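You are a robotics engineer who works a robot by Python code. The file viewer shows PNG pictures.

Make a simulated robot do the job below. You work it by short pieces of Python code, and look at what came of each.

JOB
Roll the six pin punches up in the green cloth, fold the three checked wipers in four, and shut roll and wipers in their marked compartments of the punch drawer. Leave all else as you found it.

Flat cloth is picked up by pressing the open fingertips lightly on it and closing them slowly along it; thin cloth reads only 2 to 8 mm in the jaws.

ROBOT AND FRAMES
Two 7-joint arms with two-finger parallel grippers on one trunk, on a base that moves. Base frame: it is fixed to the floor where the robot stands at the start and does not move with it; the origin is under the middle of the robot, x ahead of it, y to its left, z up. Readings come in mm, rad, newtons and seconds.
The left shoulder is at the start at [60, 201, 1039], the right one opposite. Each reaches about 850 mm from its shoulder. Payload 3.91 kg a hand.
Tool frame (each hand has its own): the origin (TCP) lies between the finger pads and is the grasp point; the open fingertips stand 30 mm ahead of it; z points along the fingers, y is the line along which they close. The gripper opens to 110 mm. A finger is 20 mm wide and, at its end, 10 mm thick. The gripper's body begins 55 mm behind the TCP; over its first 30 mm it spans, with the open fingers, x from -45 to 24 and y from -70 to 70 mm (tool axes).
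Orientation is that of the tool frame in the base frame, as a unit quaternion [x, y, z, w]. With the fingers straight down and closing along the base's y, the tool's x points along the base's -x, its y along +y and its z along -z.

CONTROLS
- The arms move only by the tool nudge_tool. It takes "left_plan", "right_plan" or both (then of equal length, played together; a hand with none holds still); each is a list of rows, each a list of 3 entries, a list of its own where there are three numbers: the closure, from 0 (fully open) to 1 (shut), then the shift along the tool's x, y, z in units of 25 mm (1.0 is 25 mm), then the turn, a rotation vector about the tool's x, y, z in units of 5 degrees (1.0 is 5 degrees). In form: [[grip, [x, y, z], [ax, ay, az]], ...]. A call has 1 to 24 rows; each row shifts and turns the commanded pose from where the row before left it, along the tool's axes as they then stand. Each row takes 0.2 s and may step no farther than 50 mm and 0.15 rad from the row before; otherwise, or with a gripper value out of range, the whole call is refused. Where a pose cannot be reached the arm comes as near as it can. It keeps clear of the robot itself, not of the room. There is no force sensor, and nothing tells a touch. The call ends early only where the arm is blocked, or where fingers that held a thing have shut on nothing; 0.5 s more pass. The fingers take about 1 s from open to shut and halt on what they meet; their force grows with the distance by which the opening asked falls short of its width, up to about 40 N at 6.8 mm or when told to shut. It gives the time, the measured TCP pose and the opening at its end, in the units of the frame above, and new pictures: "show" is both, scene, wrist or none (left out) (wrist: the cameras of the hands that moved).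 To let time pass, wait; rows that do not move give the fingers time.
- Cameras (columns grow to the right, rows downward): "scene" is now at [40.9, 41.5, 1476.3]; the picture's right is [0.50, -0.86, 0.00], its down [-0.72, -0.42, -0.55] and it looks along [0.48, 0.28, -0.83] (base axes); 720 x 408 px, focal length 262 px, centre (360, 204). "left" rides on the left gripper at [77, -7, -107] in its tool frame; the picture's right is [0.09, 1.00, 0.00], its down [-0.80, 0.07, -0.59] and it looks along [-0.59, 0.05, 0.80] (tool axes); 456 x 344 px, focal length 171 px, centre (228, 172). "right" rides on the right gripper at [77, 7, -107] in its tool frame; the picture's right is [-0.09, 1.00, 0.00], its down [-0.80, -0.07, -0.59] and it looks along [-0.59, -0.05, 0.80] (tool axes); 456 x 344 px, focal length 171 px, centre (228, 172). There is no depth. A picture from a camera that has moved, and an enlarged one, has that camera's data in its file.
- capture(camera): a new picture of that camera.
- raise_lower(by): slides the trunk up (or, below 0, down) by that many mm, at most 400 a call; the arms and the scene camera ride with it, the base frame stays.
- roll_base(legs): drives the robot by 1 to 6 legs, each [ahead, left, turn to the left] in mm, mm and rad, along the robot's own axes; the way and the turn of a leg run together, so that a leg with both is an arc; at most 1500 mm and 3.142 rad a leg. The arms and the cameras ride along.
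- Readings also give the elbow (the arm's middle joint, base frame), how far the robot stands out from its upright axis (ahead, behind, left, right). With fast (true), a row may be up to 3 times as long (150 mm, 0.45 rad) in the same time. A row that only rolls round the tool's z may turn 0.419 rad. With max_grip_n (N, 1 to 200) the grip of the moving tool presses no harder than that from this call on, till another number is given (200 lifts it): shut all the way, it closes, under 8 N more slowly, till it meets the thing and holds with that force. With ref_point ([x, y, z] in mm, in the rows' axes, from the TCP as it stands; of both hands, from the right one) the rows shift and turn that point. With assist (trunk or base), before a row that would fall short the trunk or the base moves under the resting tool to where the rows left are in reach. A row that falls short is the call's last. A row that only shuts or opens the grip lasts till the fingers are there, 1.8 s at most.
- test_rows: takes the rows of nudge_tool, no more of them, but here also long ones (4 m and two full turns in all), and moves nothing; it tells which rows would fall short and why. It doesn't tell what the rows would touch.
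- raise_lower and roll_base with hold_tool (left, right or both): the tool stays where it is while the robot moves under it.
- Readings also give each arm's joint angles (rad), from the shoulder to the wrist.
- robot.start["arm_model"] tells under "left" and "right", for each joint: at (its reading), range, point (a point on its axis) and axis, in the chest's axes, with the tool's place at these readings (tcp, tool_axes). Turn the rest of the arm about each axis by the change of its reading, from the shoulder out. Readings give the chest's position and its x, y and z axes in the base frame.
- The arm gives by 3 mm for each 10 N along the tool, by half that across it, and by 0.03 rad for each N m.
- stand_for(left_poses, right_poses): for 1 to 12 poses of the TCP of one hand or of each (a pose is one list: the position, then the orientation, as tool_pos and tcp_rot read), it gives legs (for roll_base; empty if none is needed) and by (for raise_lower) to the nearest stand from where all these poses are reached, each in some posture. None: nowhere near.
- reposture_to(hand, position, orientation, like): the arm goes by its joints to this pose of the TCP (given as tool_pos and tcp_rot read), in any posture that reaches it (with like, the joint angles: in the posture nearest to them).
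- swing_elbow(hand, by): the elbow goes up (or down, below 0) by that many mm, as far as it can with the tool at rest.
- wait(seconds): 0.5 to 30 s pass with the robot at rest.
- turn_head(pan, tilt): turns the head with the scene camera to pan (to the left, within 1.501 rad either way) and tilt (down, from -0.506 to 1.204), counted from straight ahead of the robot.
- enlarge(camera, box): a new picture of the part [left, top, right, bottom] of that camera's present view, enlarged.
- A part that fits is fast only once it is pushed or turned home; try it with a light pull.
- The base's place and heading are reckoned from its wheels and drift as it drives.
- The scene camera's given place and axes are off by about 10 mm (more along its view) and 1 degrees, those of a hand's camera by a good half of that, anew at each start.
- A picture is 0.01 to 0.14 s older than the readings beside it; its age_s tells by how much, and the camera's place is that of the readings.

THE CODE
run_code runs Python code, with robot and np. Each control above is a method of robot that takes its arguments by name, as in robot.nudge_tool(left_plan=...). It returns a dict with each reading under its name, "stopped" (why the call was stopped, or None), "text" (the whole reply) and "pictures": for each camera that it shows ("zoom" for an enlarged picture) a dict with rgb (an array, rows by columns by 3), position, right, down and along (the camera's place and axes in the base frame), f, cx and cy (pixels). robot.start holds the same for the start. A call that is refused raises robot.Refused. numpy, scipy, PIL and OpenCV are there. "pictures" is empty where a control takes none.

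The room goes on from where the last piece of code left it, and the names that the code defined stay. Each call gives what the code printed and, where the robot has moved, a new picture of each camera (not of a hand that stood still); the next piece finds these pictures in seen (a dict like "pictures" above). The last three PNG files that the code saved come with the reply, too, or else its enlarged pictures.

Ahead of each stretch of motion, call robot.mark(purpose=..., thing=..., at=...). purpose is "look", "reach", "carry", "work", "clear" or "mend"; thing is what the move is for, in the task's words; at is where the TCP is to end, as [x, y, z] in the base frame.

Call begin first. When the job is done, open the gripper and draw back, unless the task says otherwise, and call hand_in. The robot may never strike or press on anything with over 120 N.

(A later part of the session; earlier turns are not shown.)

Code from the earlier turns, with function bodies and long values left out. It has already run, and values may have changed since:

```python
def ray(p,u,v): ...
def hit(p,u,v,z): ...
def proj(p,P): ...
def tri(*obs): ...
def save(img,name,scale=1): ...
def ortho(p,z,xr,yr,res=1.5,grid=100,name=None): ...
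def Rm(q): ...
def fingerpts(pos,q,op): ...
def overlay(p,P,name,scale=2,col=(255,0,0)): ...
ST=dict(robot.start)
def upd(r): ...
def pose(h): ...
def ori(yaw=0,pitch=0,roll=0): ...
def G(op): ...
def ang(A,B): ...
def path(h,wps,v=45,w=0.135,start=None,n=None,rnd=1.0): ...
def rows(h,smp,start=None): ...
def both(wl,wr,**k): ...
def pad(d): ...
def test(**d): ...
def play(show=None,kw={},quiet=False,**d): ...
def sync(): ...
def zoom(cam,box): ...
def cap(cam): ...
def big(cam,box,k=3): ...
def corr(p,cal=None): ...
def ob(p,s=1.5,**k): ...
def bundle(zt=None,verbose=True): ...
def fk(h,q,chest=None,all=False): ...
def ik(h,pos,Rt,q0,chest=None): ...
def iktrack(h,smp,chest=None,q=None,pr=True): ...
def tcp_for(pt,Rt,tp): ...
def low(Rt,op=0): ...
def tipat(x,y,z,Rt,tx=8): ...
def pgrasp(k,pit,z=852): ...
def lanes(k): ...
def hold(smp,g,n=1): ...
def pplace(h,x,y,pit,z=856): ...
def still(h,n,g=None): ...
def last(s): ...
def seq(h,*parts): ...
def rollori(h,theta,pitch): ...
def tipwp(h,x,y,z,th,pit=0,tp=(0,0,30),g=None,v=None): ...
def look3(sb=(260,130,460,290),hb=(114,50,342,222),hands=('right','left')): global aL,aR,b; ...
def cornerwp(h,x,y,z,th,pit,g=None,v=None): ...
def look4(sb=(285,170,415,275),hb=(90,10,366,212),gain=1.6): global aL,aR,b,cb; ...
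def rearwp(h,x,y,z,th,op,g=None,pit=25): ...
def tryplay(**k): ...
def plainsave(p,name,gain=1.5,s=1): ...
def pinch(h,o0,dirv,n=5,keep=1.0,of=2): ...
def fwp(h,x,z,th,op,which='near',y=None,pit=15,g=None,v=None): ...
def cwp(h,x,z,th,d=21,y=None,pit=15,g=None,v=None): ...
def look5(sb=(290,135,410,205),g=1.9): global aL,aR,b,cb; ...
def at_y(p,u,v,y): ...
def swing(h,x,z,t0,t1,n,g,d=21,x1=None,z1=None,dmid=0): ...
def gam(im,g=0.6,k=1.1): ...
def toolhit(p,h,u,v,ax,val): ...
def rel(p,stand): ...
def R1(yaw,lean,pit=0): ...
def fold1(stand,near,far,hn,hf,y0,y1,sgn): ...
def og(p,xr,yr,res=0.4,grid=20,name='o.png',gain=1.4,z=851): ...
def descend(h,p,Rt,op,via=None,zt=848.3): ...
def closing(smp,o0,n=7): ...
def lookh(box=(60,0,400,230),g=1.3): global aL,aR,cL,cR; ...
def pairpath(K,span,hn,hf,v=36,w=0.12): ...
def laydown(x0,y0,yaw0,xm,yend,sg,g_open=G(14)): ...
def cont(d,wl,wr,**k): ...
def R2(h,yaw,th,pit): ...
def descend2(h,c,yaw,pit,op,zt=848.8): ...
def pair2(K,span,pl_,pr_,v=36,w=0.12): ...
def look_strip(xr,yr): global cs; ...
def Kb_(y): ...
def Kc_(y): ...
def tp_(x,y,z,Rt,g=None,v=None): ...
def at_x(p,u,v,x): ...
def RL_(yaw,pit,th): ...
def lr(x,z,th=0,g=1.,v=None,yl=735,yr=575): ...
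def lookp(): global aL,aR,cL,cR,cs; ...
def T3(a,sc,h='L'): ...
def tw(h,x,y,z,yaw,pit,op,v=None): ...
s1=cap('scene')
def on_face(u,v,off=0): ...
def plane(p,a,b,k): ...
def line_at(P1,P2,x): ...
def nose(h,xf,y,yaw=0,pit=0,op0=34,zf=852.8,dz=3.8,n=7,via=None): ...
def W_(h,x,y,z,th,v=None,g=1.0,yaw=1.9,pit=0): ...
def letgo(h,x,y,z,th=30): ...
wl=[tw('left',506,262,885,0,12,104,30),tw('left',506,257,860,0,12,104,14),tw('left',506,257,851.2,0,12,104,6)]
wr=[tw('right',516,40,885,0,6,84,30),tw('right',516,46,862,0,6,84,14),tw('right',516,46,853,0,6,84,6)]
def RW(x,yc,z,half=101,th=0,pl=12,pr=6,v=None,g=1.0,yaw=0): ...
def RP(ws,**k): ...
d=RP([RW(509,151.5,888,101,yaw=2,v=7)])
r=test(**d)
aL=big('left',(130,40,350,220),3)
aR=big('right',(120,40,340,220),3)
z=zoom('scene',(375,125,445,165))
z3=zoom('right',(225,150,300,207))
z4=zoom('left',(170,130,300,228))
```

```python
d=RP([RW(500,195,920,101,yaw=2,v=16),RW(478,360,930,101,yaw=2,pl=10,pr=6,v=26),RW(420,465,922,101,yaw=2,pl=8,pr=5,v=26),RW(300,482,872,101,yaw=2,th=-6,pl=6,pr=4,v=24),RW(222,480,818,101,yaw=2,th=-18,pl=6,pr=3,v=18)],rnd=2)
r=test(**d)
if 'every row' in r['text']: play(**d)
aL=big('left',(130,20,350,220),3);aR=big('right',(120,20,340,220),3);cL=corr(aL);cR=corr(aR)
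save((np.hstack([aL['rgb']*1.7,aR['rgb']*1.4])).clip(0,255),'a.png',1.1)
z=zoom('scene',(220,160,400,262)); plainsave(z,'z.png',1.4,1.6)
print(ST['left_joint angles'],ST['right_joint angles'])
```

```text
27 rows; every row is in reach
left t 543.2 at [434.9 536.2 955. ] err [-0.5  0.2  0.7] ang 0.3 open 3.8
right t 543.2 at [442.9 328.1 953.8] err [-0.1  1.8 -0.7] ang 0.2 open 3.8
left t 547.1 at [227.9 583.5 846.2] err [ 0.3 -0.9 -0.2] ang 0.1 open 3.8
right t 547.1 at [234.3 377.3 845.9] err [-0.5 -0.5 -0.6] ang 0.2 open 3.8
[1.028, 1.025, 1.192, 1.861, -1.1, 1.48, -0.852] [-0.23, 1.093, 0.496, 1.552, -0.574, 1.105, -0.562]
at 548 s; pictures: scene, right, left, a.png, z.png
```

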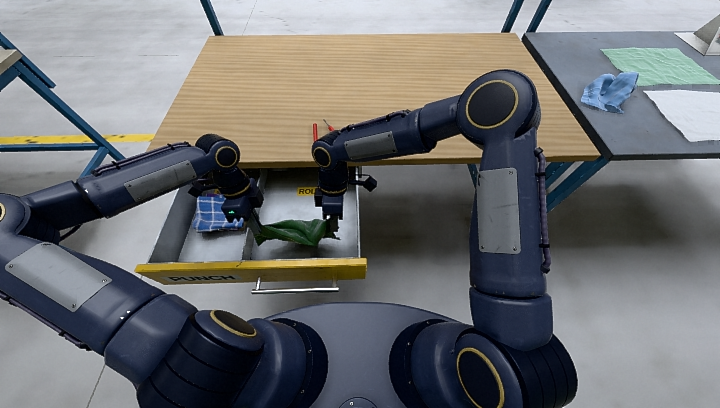

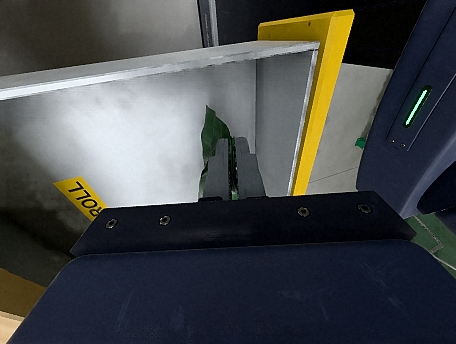

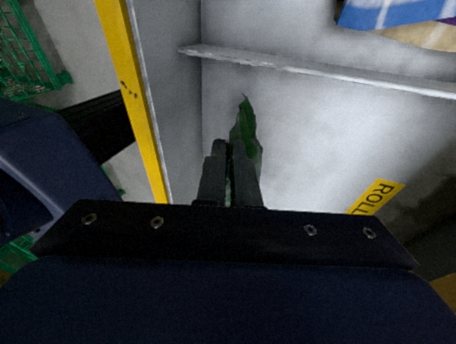

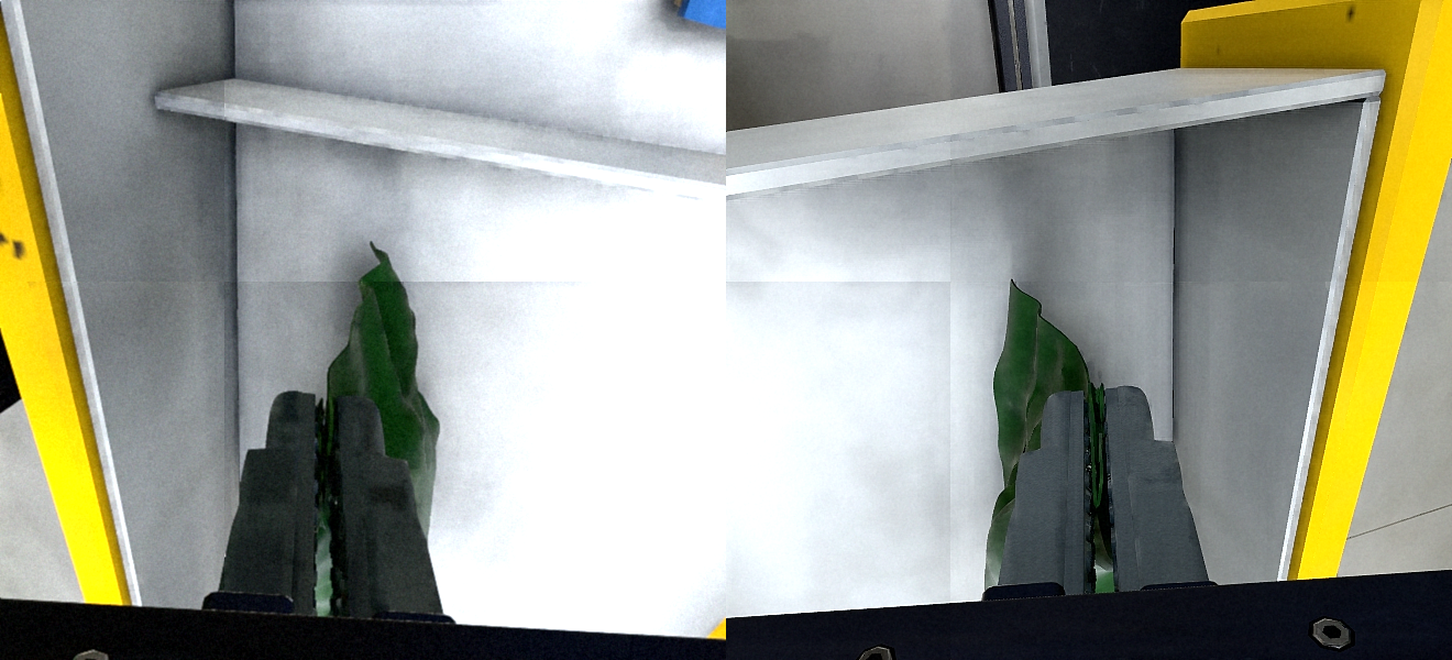

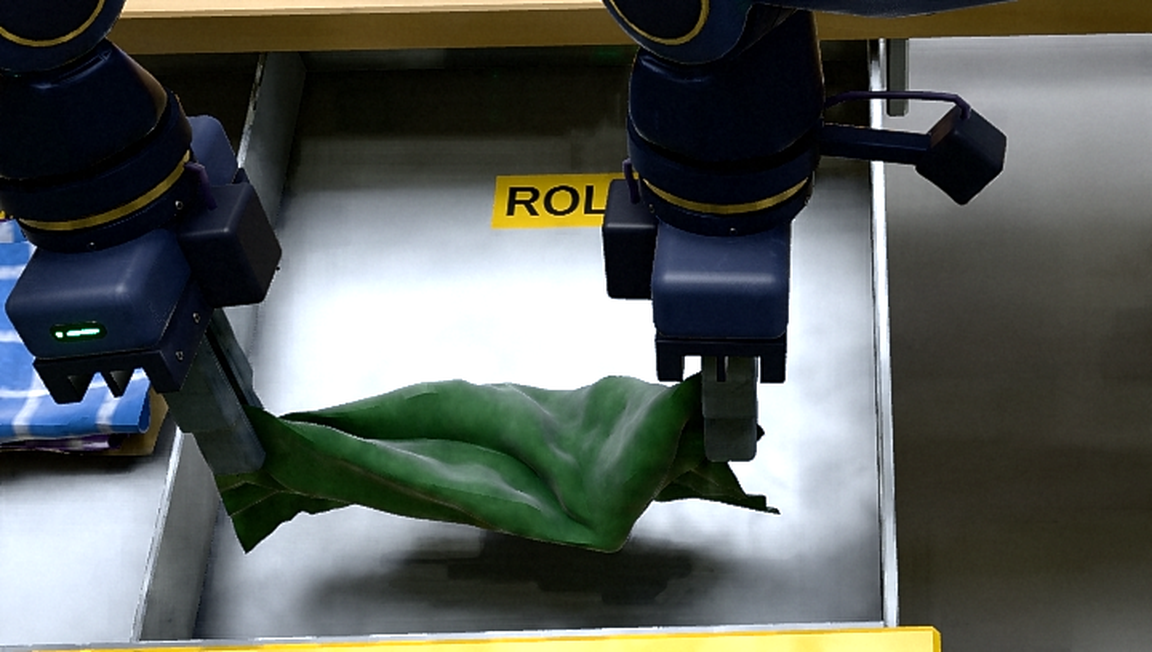

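```python
z=zoom('scene',(285,100,405,168)); plainsave(z,'z.png',1.2,1.6)
sb=big('scene',(130,30,720,330),2);plainsave(sb,'s.png',1.2,1.15)
z3=zoom('right',(0,230,150,343)); plainsave(z3,'r.png',1.5,1.6)
```

```text
at 548 s; pictures: z.png, s.png, r.png
```

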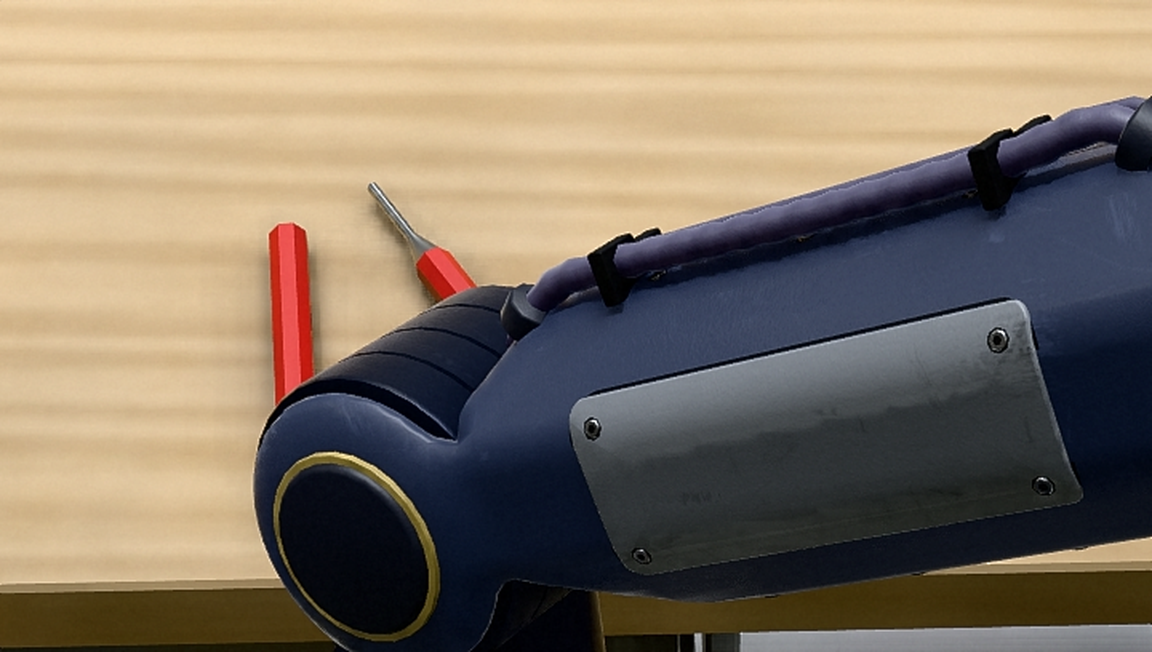

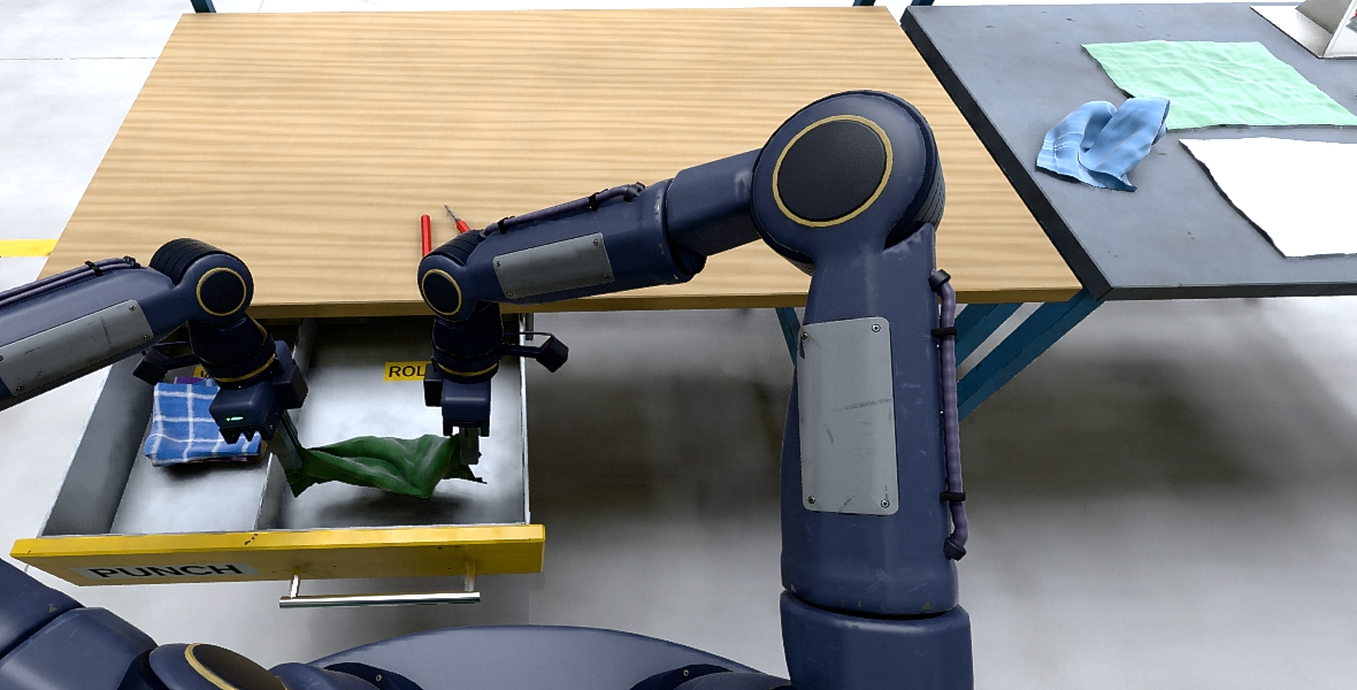

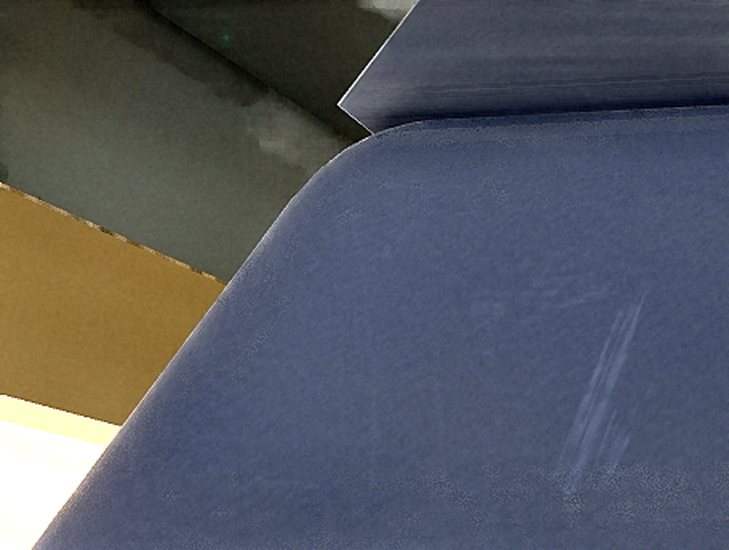

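```python
s=cap('scene');cs=corr(s)
sb=big('scene',(430,130,640,270),4);csb=corr(sb);plainsave(sb,'s.png',1.3,1.2)
s1c=corr(s1)
print('bench corner',hit(s1c,618,143,850),'grey',hit(s1c,628,143,850))
print('feet',hit(s1c,491,243,0),hit(s1c,512,243,0),hit(s1c,503,221,0))
l=big('left',(0,20,200,260),3);plainsave(l,'l.png',2.2,1.2)
r_=big('right',(290,0,456,230),3);plainsave(r_,'r.png',2.2,1.2)
```

```text
bench corner [ 471.9 -423.6  850. ] grey [ 472.1 -455.6  850. ]
feet [ 502.3 -392.6    0. ] [ 502.5 -518.8    0. ] [ 652.1 -508.6    0. ]
at 548 s; pictures: s.png, l.png, r.png
```

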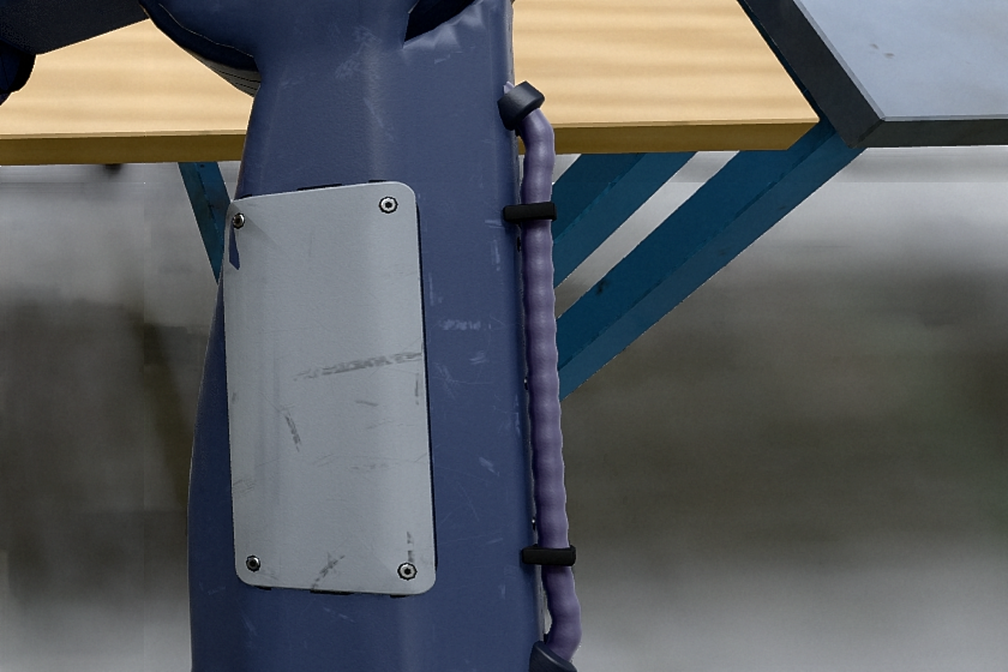

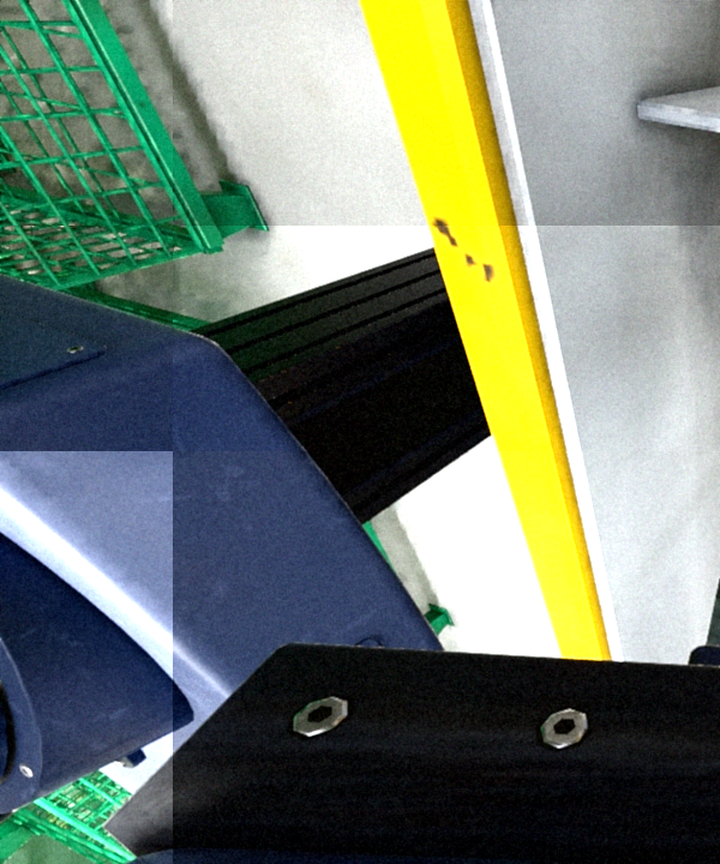

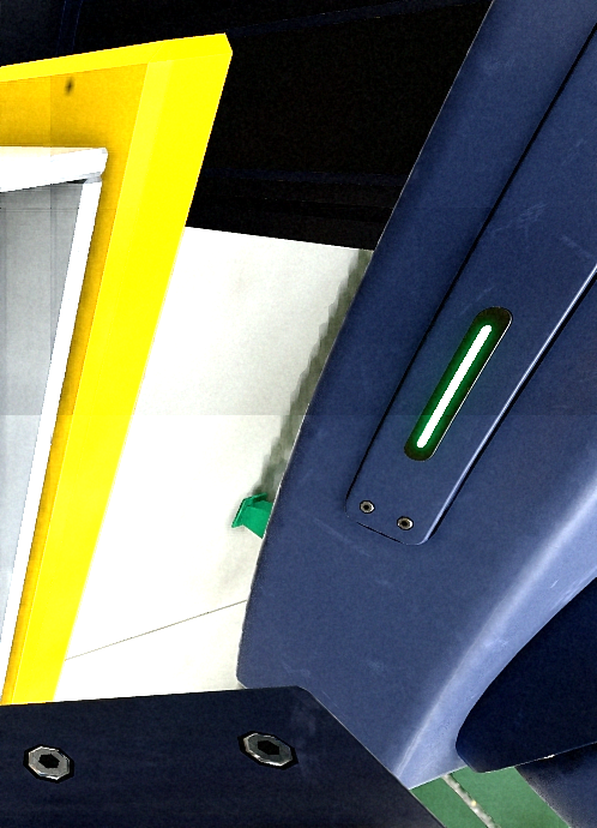

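```python
print(ST['time'], ST['robot x, y, heading'], ST['left_opening'], ST['right_opening'])
cl=corr(l);cr=corr(r_)
print('cage feet',hit(cl,268/1.2,228/1.2,0),hit(cl,452/1.2,622/1.2,0),hit(cr,232/1.2,527/1.2,0))
print('chest corner',tri((cl,215/1.2,342/1.2),(cr,238/1.2,680/1.2)))
print('front right corner',hit(cr,230/1.2,36/1.2,816),hit(cs,366,259,816))
```

```text
547.1 [-150.6, 311.0, -0.006] 3.8 3.8
cage feet [-1171.2   169.4     0. ] [-1140.9 -1031.2     0. ] [-1196.7  1170.6     0. ]
chest corner (array([-17.8, 541.9, 795.4]), [0.4, 0.4])
front right corner [132.9 293.7 816. ] [141.9 294.9 816. ]
at 548 s; pictures: none, as the robot has not moved
```

```python
bx,by=ST['robot x, y, heading'][:2]
for nm,p,pts in[('L upper',cl,[(195,332),(435,250)]),('L lower',cl,[(362,522),(490,436)]),('R left',cr,[(187,227),(372,250)])]:
    for u,v in pts:
        print(nm,[np.round(at_x(p,u/1.2,v/1.2,bx+dx)-[bx,by,0]).tolist() for dx in(50,0,-50,-100,-150,-200)])
print(cl['position'],cr['position'])
```

```text
L upper [[50.0, 199.0, 757.0], [0.0, 177.0, 731.0], [-50.0, 155.0, 706.0], [-100.0, 133.0, 681.0], [-150.0, 110.0, 655.0], [-200.0, 88.0, 630.0]]
L upper [[50.0, 198.0, 611.0], [-0.0, 176.0, 565.0], [-50.0, 154.0, 519.0], [-100.0, 131.0, 472.0], [-150.0, 109.0, 426.0], [-200.0, 87.0, 380.0]]
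L lower [[50.0, 60.0, 728.0], [0.0, 18.0, 699.0], [-50.0, -24.0, 669.0], [-100.0, -66.0, 640.0], [-150.0, -109.0, 610.0], [-200.0, -151.0, 580.0]]
L lower [[50.0, 58.0, 610.0], [0.0, 16.0, 563.0], [-50.0, -26.0, 517.0], [-100.0, -69.0, 470.0], [-150.0, -111.0, 424.0], [-200.0, -154.0, 377.0]]
R left [[50.0, 55.0, 605.0], [-0.0, 64.0, 559.0], [-50.0, 73.0, 513.0], [-100.0, 82.0, 467.0], [-150.0, 91.0, 421.0], [-200.0, 100.0, 375.0]]
R left [[50.0, 55.0, 712.0], [-0.0, 64.0, 680.0], [-50.0, 73.0, 649.0], [-100.0, 82.0, 617.0], [-150.0, 91.0, 586.0], [-200.0, 100.0, 554.0]]
[247.8 665.2 934.2] [267.1 300.7 942.7]
at 548 s; pictures: none, as the robot has not moved
```

```python
robot.mark(purpose='mend',thing='roll of pin punches (punches fell out)',at=[700,300,900])
r=upd(robot.raise_lower(by=80));sync();print(r['stopped'],ST['left_tool_pos'],ST['right_tool_pos'],ST['chest position'])
d=RP([RW(290,450,945,101,yaw=2,th=-6,pl=6,pr=4,v=22),RW(400,380,962,101,yaw=1,th=4,pl=6,pr=5,v=26),RW(470,311,962,101,yaw=0,th=10,pl=6,pr=6,v=24)],rnd=2)
r=test(**d)
if 'every row' in r['text']: play(**d)
sb=big('scene',(220,90,480,290),3);plainsave(sb,'s.png',1.2,1.4)
aL=big('left',(60,0,400,220),2);aR=big('right',(60,0,400,220),2)
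save((np.hstack([aL['rgb']*1.5,aR['rgb']*1.3])).clip(0,255),'a.png',1.1)
```

```text
None [227.5, 583.7, 926.1] [235.0, 378.1, 924.4] [-147.7, 313.3, 1119.1]
15 rows; every row is in reach
left t 553.5 at [464.7 414.8 991.7] err [-0.1 -0.3  0.3] ang 0.3 open 3.8
right t 553.5 at [465.8 207.4 993.2] err [1.  0.5 1.8] ang 0.5 open 3.8
at 554 s; pictures: scene, right, left, s.png, a.png
```

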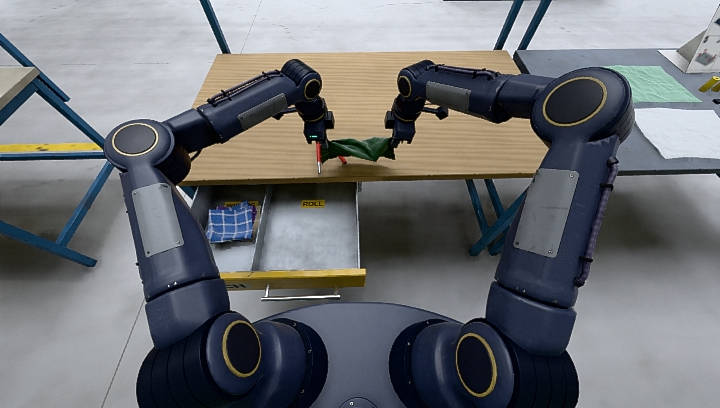

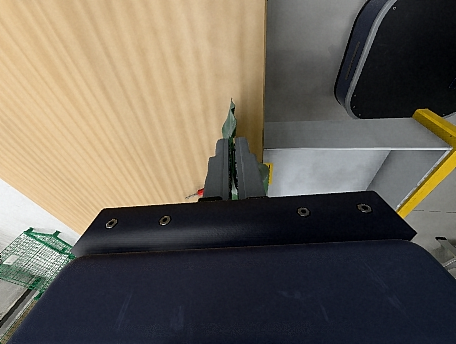

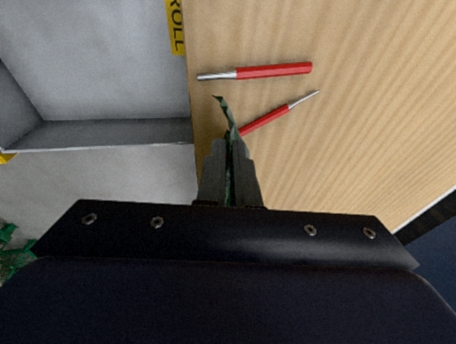

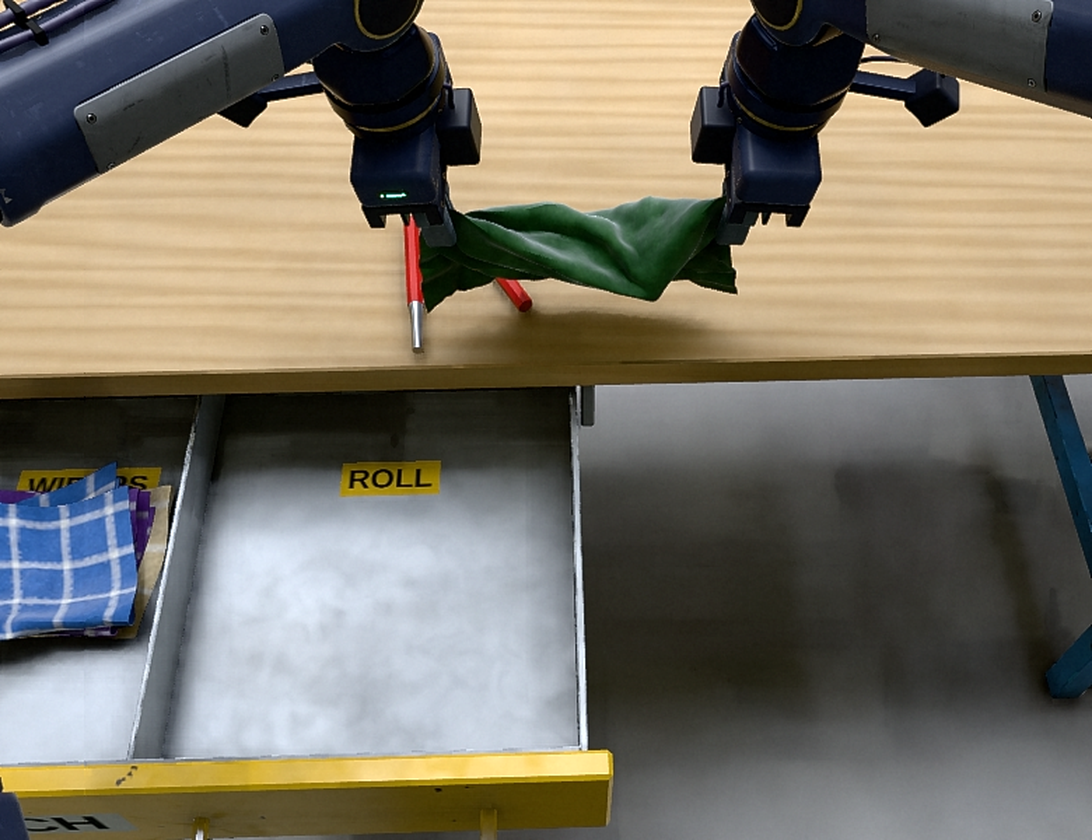

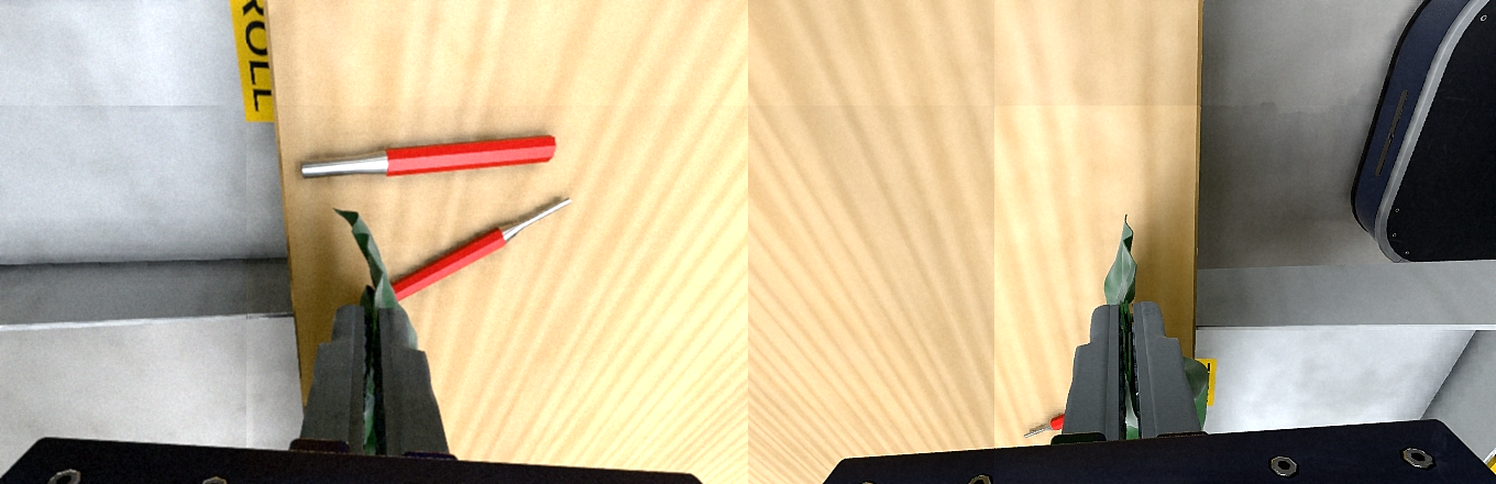

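```python
r=upd(robot.roll_base(legs=[[280,-125,0]]));sync();print(r['stopped'],ST['robot x, y, heading'],ST['left_tool_pos'],ST['right_tool_pos'],ST['chest position'])
sb=big('scene',(180,80,540,300),3);cs=corr(sb);plainsave(sb,'s.png',1.2,1.2)
```

```text
None [128.0, 188.9, -0.002] [739.6, 290.4, 991.9] [741.3, 83.4, 993.2] [128.7, 186.1, 1118.6]
at 557 s; pictures: scene, right, left, s.png
```

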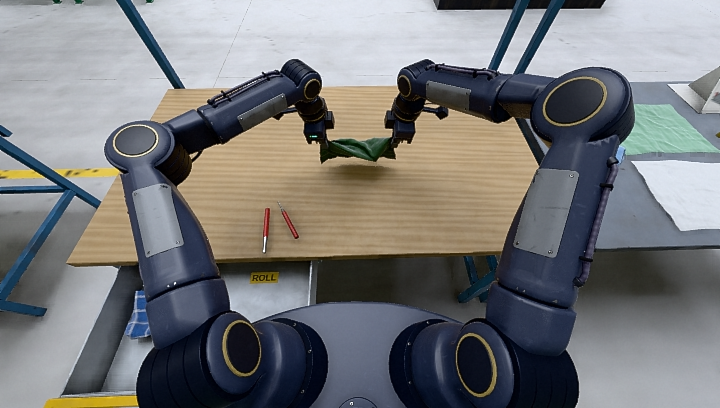

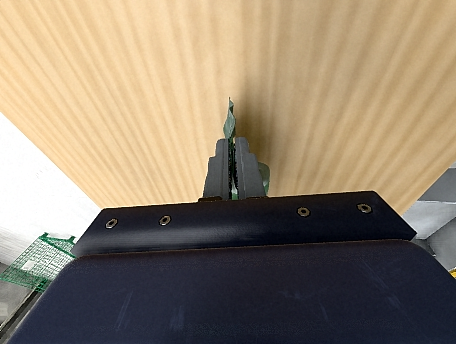

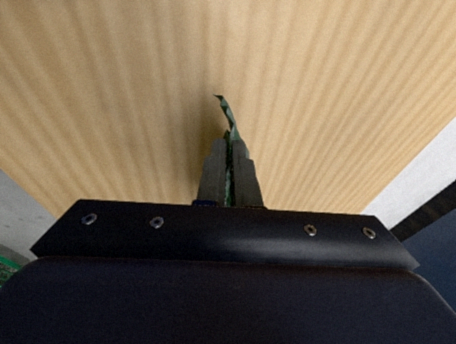

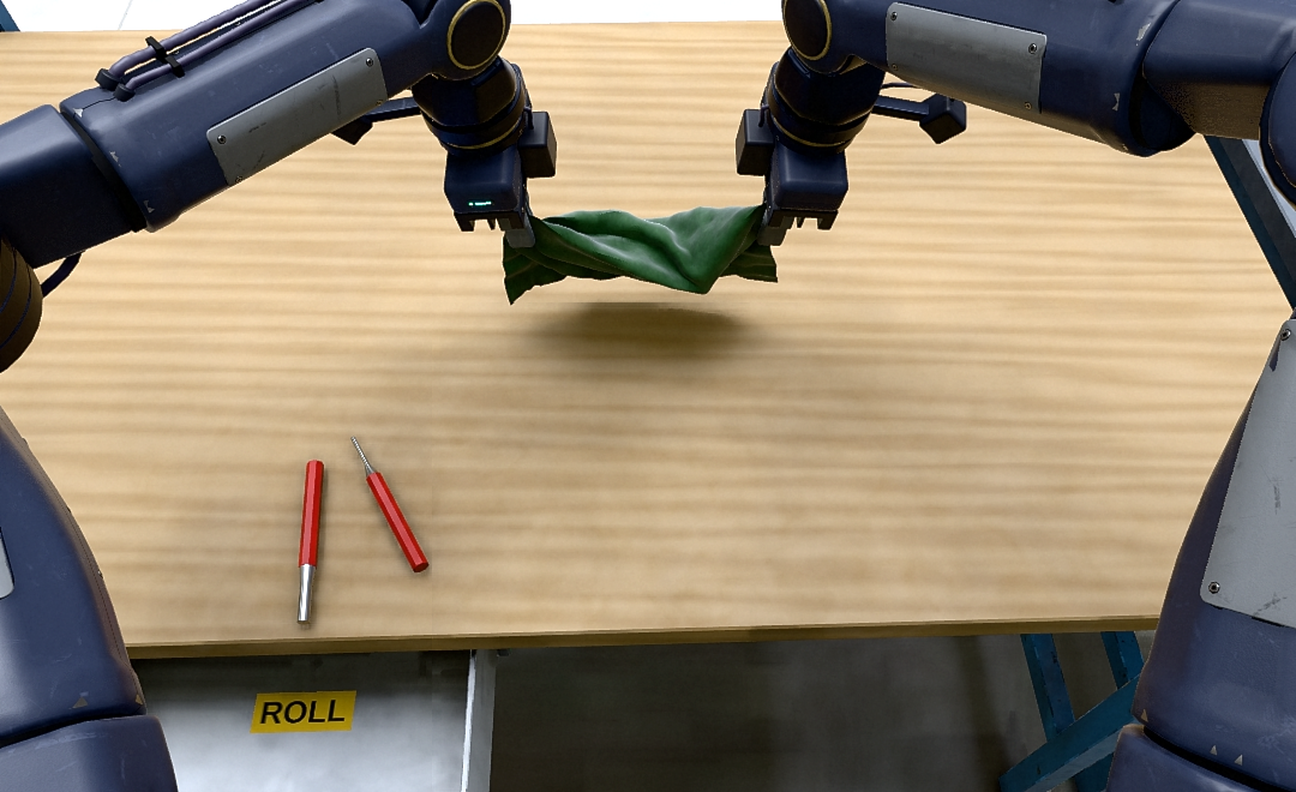

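```python
robot.mark(purpose='mend',thing='roll of pin punches (lay down to open it)',at=[698,290,890])
d=RP([RW(785,187,942,101,th=30,pl=8,pr=8,v=18),RW(752,187,908,101,th=28,pl=8,pr=8,v=12),RW(706,187,874,102,th=10,pl=8,pr=8,v=12),RW(698,187,860,104,th=0,pl=8,pr=8,v=7)],rnd=2)
d=cont(d,[(None,None,G(30))],[(None,None,G(30))])
d=cont(d,*[[w] for w in RW(698,187,868,106,th=0,pl=8,pr=8,g=G(70),v=5)])
d=cont(d,*[[w] for w in RW(720,187,925,118,th=8,pl=10,pr=10,g=G(44),v=25)])
r=test(**d)
if 'every row' in r['text']: play(**d)
aL=big('left',(110,20,370,220),3);aR=big('right',(90,20,350,220),3);cL=corr(aL);cR=corr(aR)
save((np.hstack([aL['rgb']*1.6,aR['rgb']*1.3])).clip(0,255),'a.png',1)
z=zoom('scene',(295,130,425,203)); plainsave(z,'z.png',1.4,1.6)
```

```text
25 rows; every row is in reach
left t 560.0 at [701.6 293.7 903. ] err [-1.   0.2  0.2] ang 0.2 open 3.8
right t 560.0 at [702.4  80.8 903.8] err [-0.2  0.3  1. ] ang 0.3 open 3.8
left t 563.6 at [715.6 310.3 954.8] err [-0.3  0.1  0.5] ang 0.1 open 43.8
right t 563.6 at [715.5  64.  954.1] err [-0.4  0.2 -0.2] ang 0.3 open 44.2
at 564 s; pictures: scene, right, left, a.png, z.png
```

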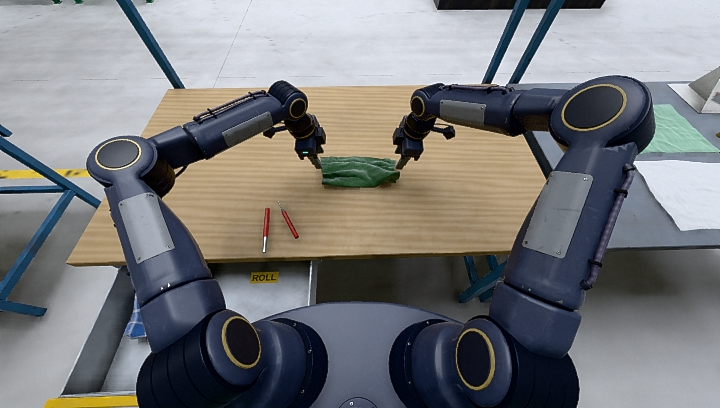

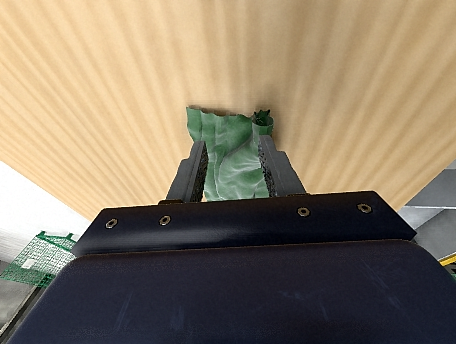

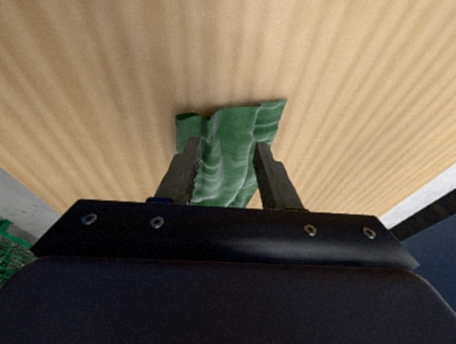

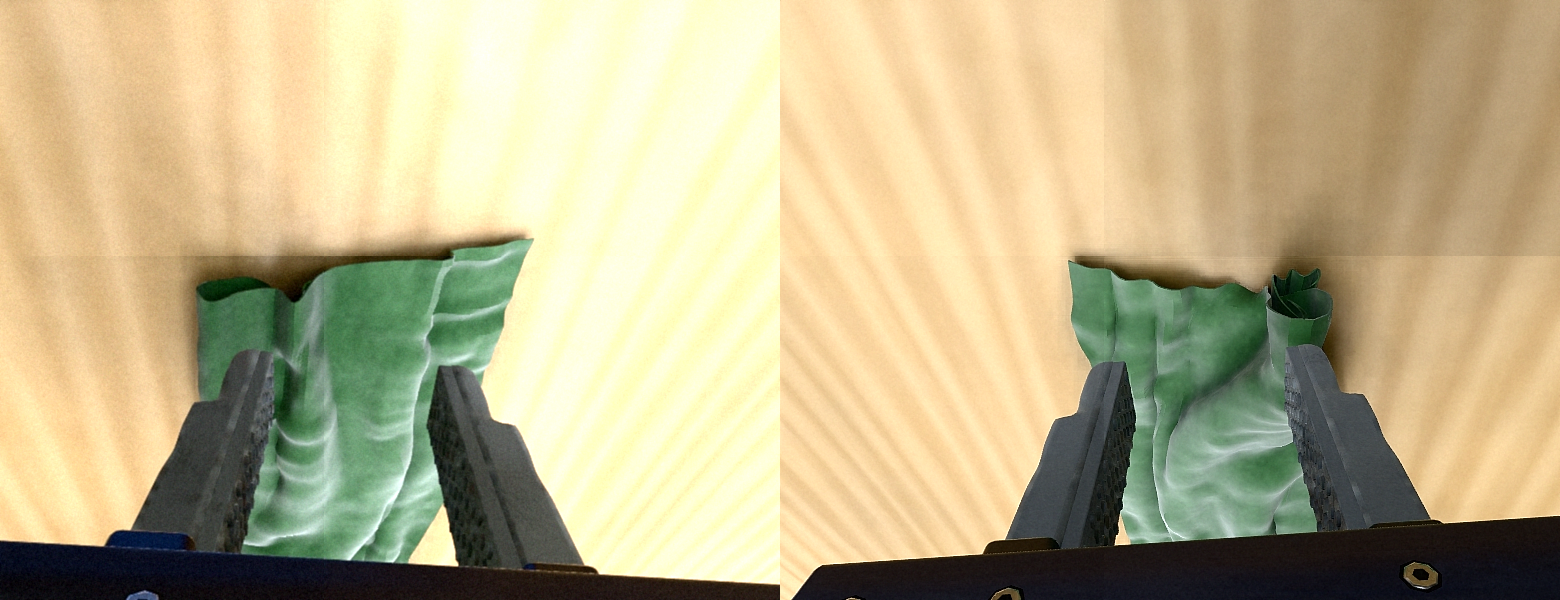

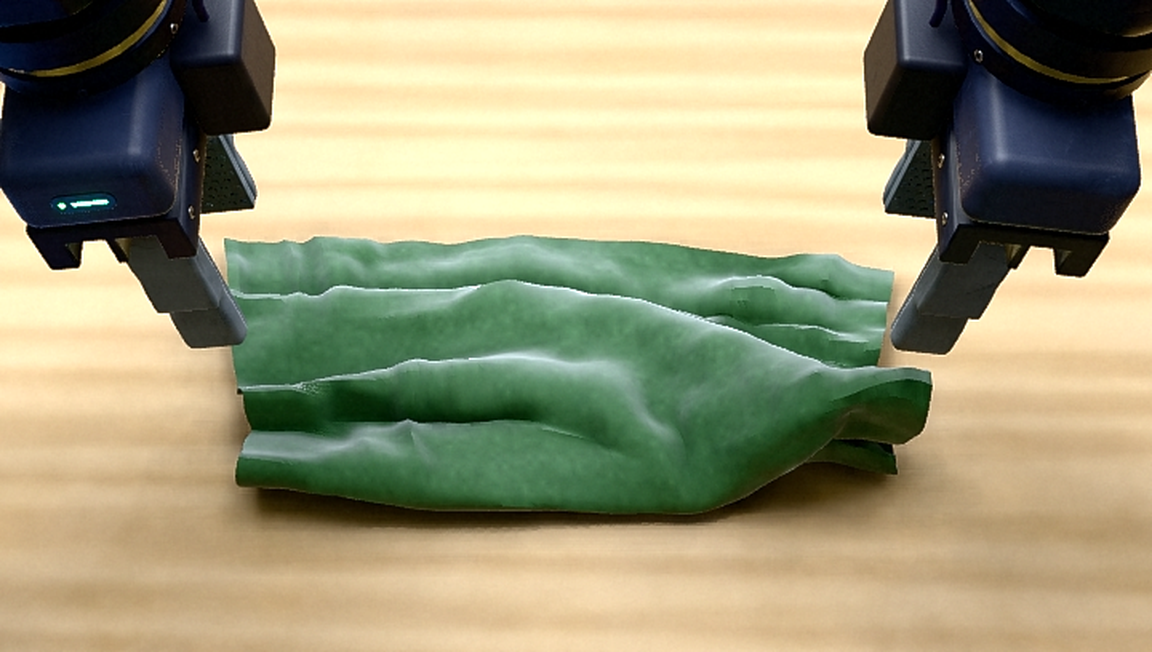

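```python
cz=corr(z)
TL=tri((cL,533,238),(cz,225/1.6,239/1.6));TR=tri((cR,290,261),(cz,893/1.6,271/1.6));print(TL,TR)
print(hit(cL,533,238,852),hit(cR,290,261,852),hit(cL,453,252,853),hit(cL,505,320,852),hit(cR,293,320,852))
print('near edge',hit(cL,198,290,858),hit(cR,553,300,865),hit(cz,600/1.6,512/1.6,855))
og(cz,(640,820),(40,330),res=0.28,name='o.png',gain=1.5,z=853);
```

```text
(array([797.7, 320.2, 853.2]), [0.1, 0.1]) (array([782.9,  64. , 854.5]), [0.6, 0.6])
[798.5 319.6 852. ] [784.6  65.7 852. ] [767.6 313.7 853. ] [798.4 283.9 852. ] [791.   92.9 852. ]
near edge [671.9 298.9 858. ] [680.4  78.7 865. ] [667.8 176.  855. ]
at 564 s; pictures: o.png
```

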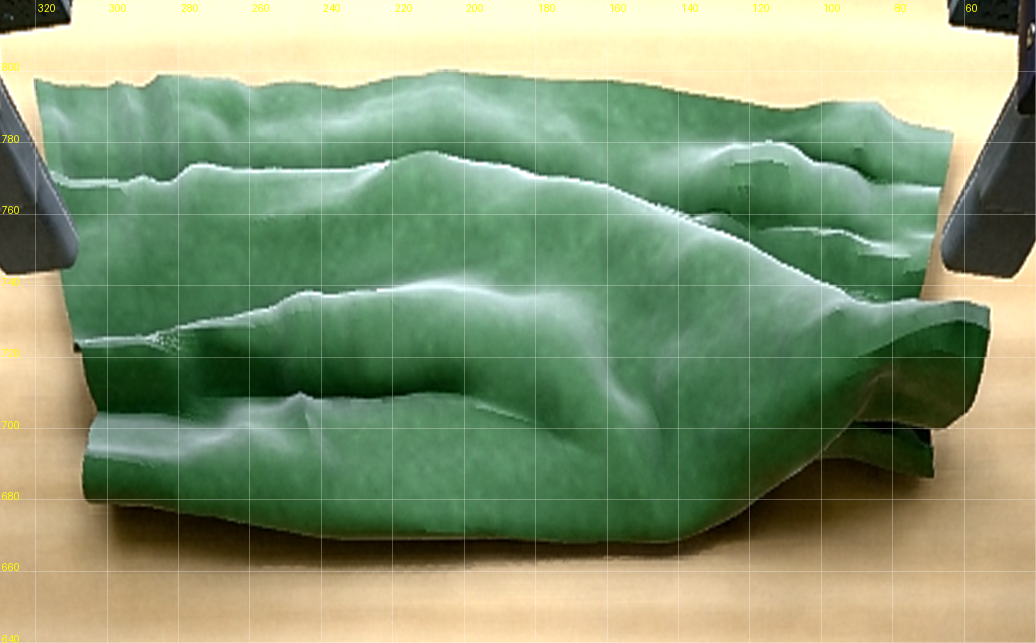

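```python
robot.mark(purpose='mend',thing='green cloth (open it)',at=[775,302,880])
wl=[tw('left',775,302,882,0,5,34,30),tw('left',775,302,856,0,5,34,14),tw('left',775,302,848.5,0,5,34,5)]
wr=[tw('right',763,83,882,0,5,34,30),tw('right',763,83,856,0,5,34,14),tw('right',763,83,848.5,0,5,34,5)]
d=both(wl,wr)
d=dict(left=closing(d['left'],34,5),right=closing(d['right'],34,5))
r=test(**d)
if 'every row' in r['text']: play(**d)
aL=big('left',(110,20,370,220),3);aR=big('right',(90,20,350,220),3);cL=corr(aL);cR=corr(aR)
save((np.hstack([aL['rgb']*1.6,aR['rgb']*1.3])).clip(0,255),'a.png',1)
```

```text
13 rows; every row is in reach
left t 573.4 at [775.4 304.  881.9] err [ 0.4 -0.6  2.6] ang 0.4 open 7.5
right t 573.4 at [763.6  80.1 881.9] err [ 0.6 -0.3  2.6] ang 0.3 open 1.8
at 573 s; pictures: scene, right, left, a.png
```

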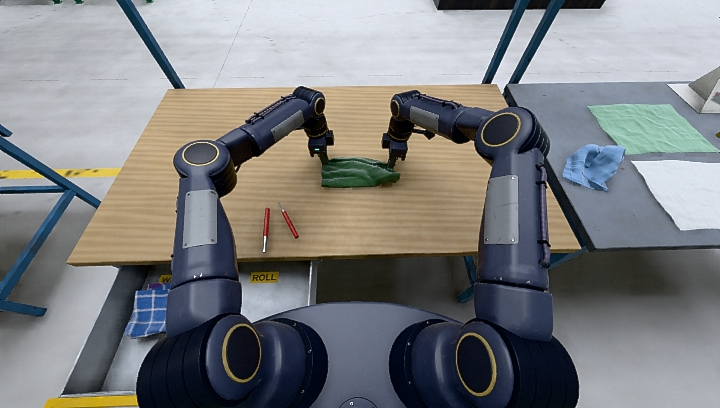

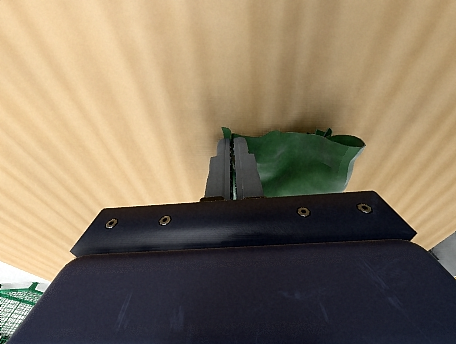

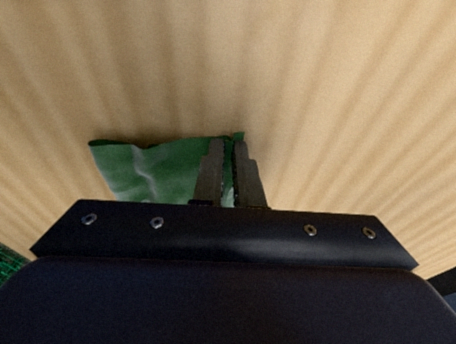

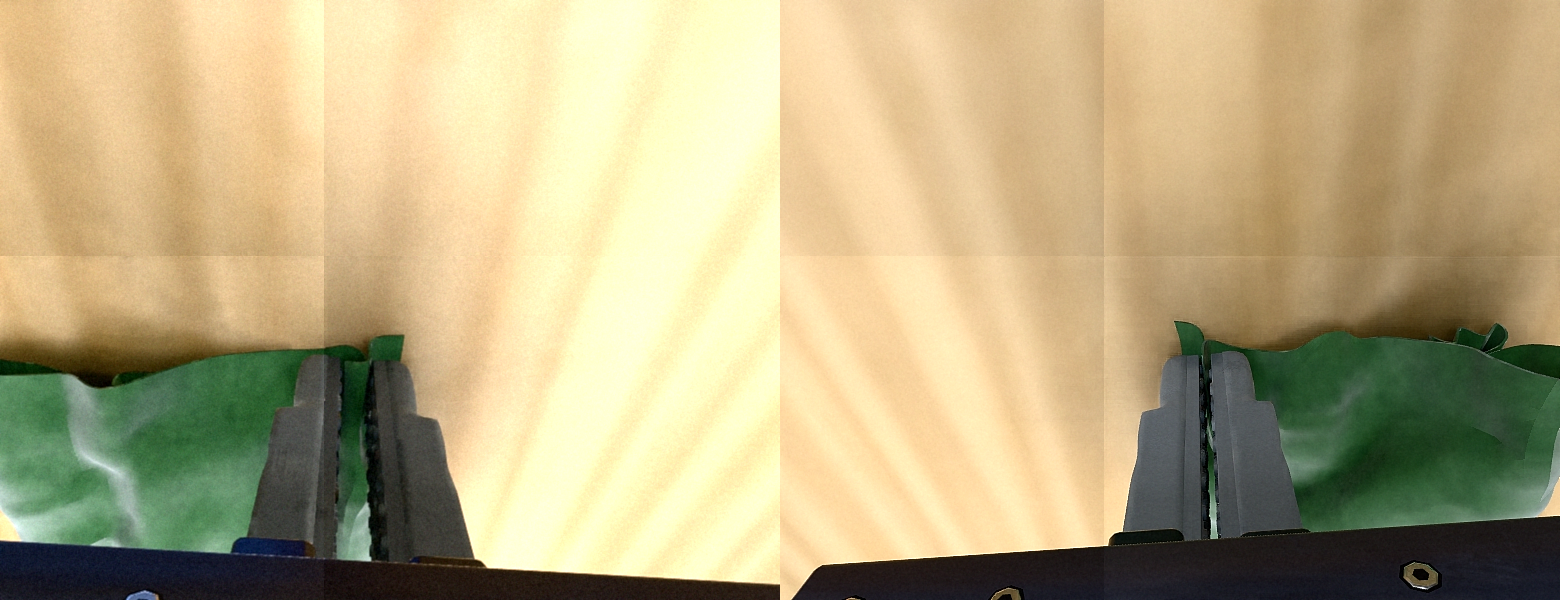

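```python
d=RP([RW(764,192,885,109,yaw=-3,pl=5,pr=5,v=14),RW(715,190,945,109,yaw=-2,th=8,pl=5,pr=5,v=22),RW(640,188,968,110,yaw=0,th=15,pl=5,pr=5,v=24),RW(570,188,925,110,yaw=0,th=22,pl=5,pr=5,v=22),RW(535,188,880,110,yaw=0,th=22,pl=5,pr=5,v=16)],rnd=2)
r=test(**d)
if 'every row' in r['text']: play(**d)
aL=big('left',(110,0,456,220),2);aR=big('right',(0,0,346,220),2);cL=corr(aL);cR=corr(aR)
save((np.hstack([aL['rgb']*1.6,aR['rgb']*1.3])).clip(0,255),'a.png',1.1)
z=zoom('scene',(280,150,440,240)); plainsave(z,'z.png',1.4,1.6)
print(ST['left_joint angles'],ST['right_joint angles'])
```

```text
20 rows; every row is in reach
left t 578.4 at [523.7 300.4 907.1] err [-0.1 -0.2 -0.6] ang 0.2 open 2.0
right t 578.4 at [523.9  76.1 908. ] err [0.1 0.7 0.3] ang 0.1 open 1.8
[0.628, 1.061, 1.016, 2.288, -1.943, 1.105, 0.089] [-0.141, 0.681, 0.105, 2.283, -1.957, 0.408, 0.478]
at 578 s; pictures: scene, right, left, a.png, z.png
```

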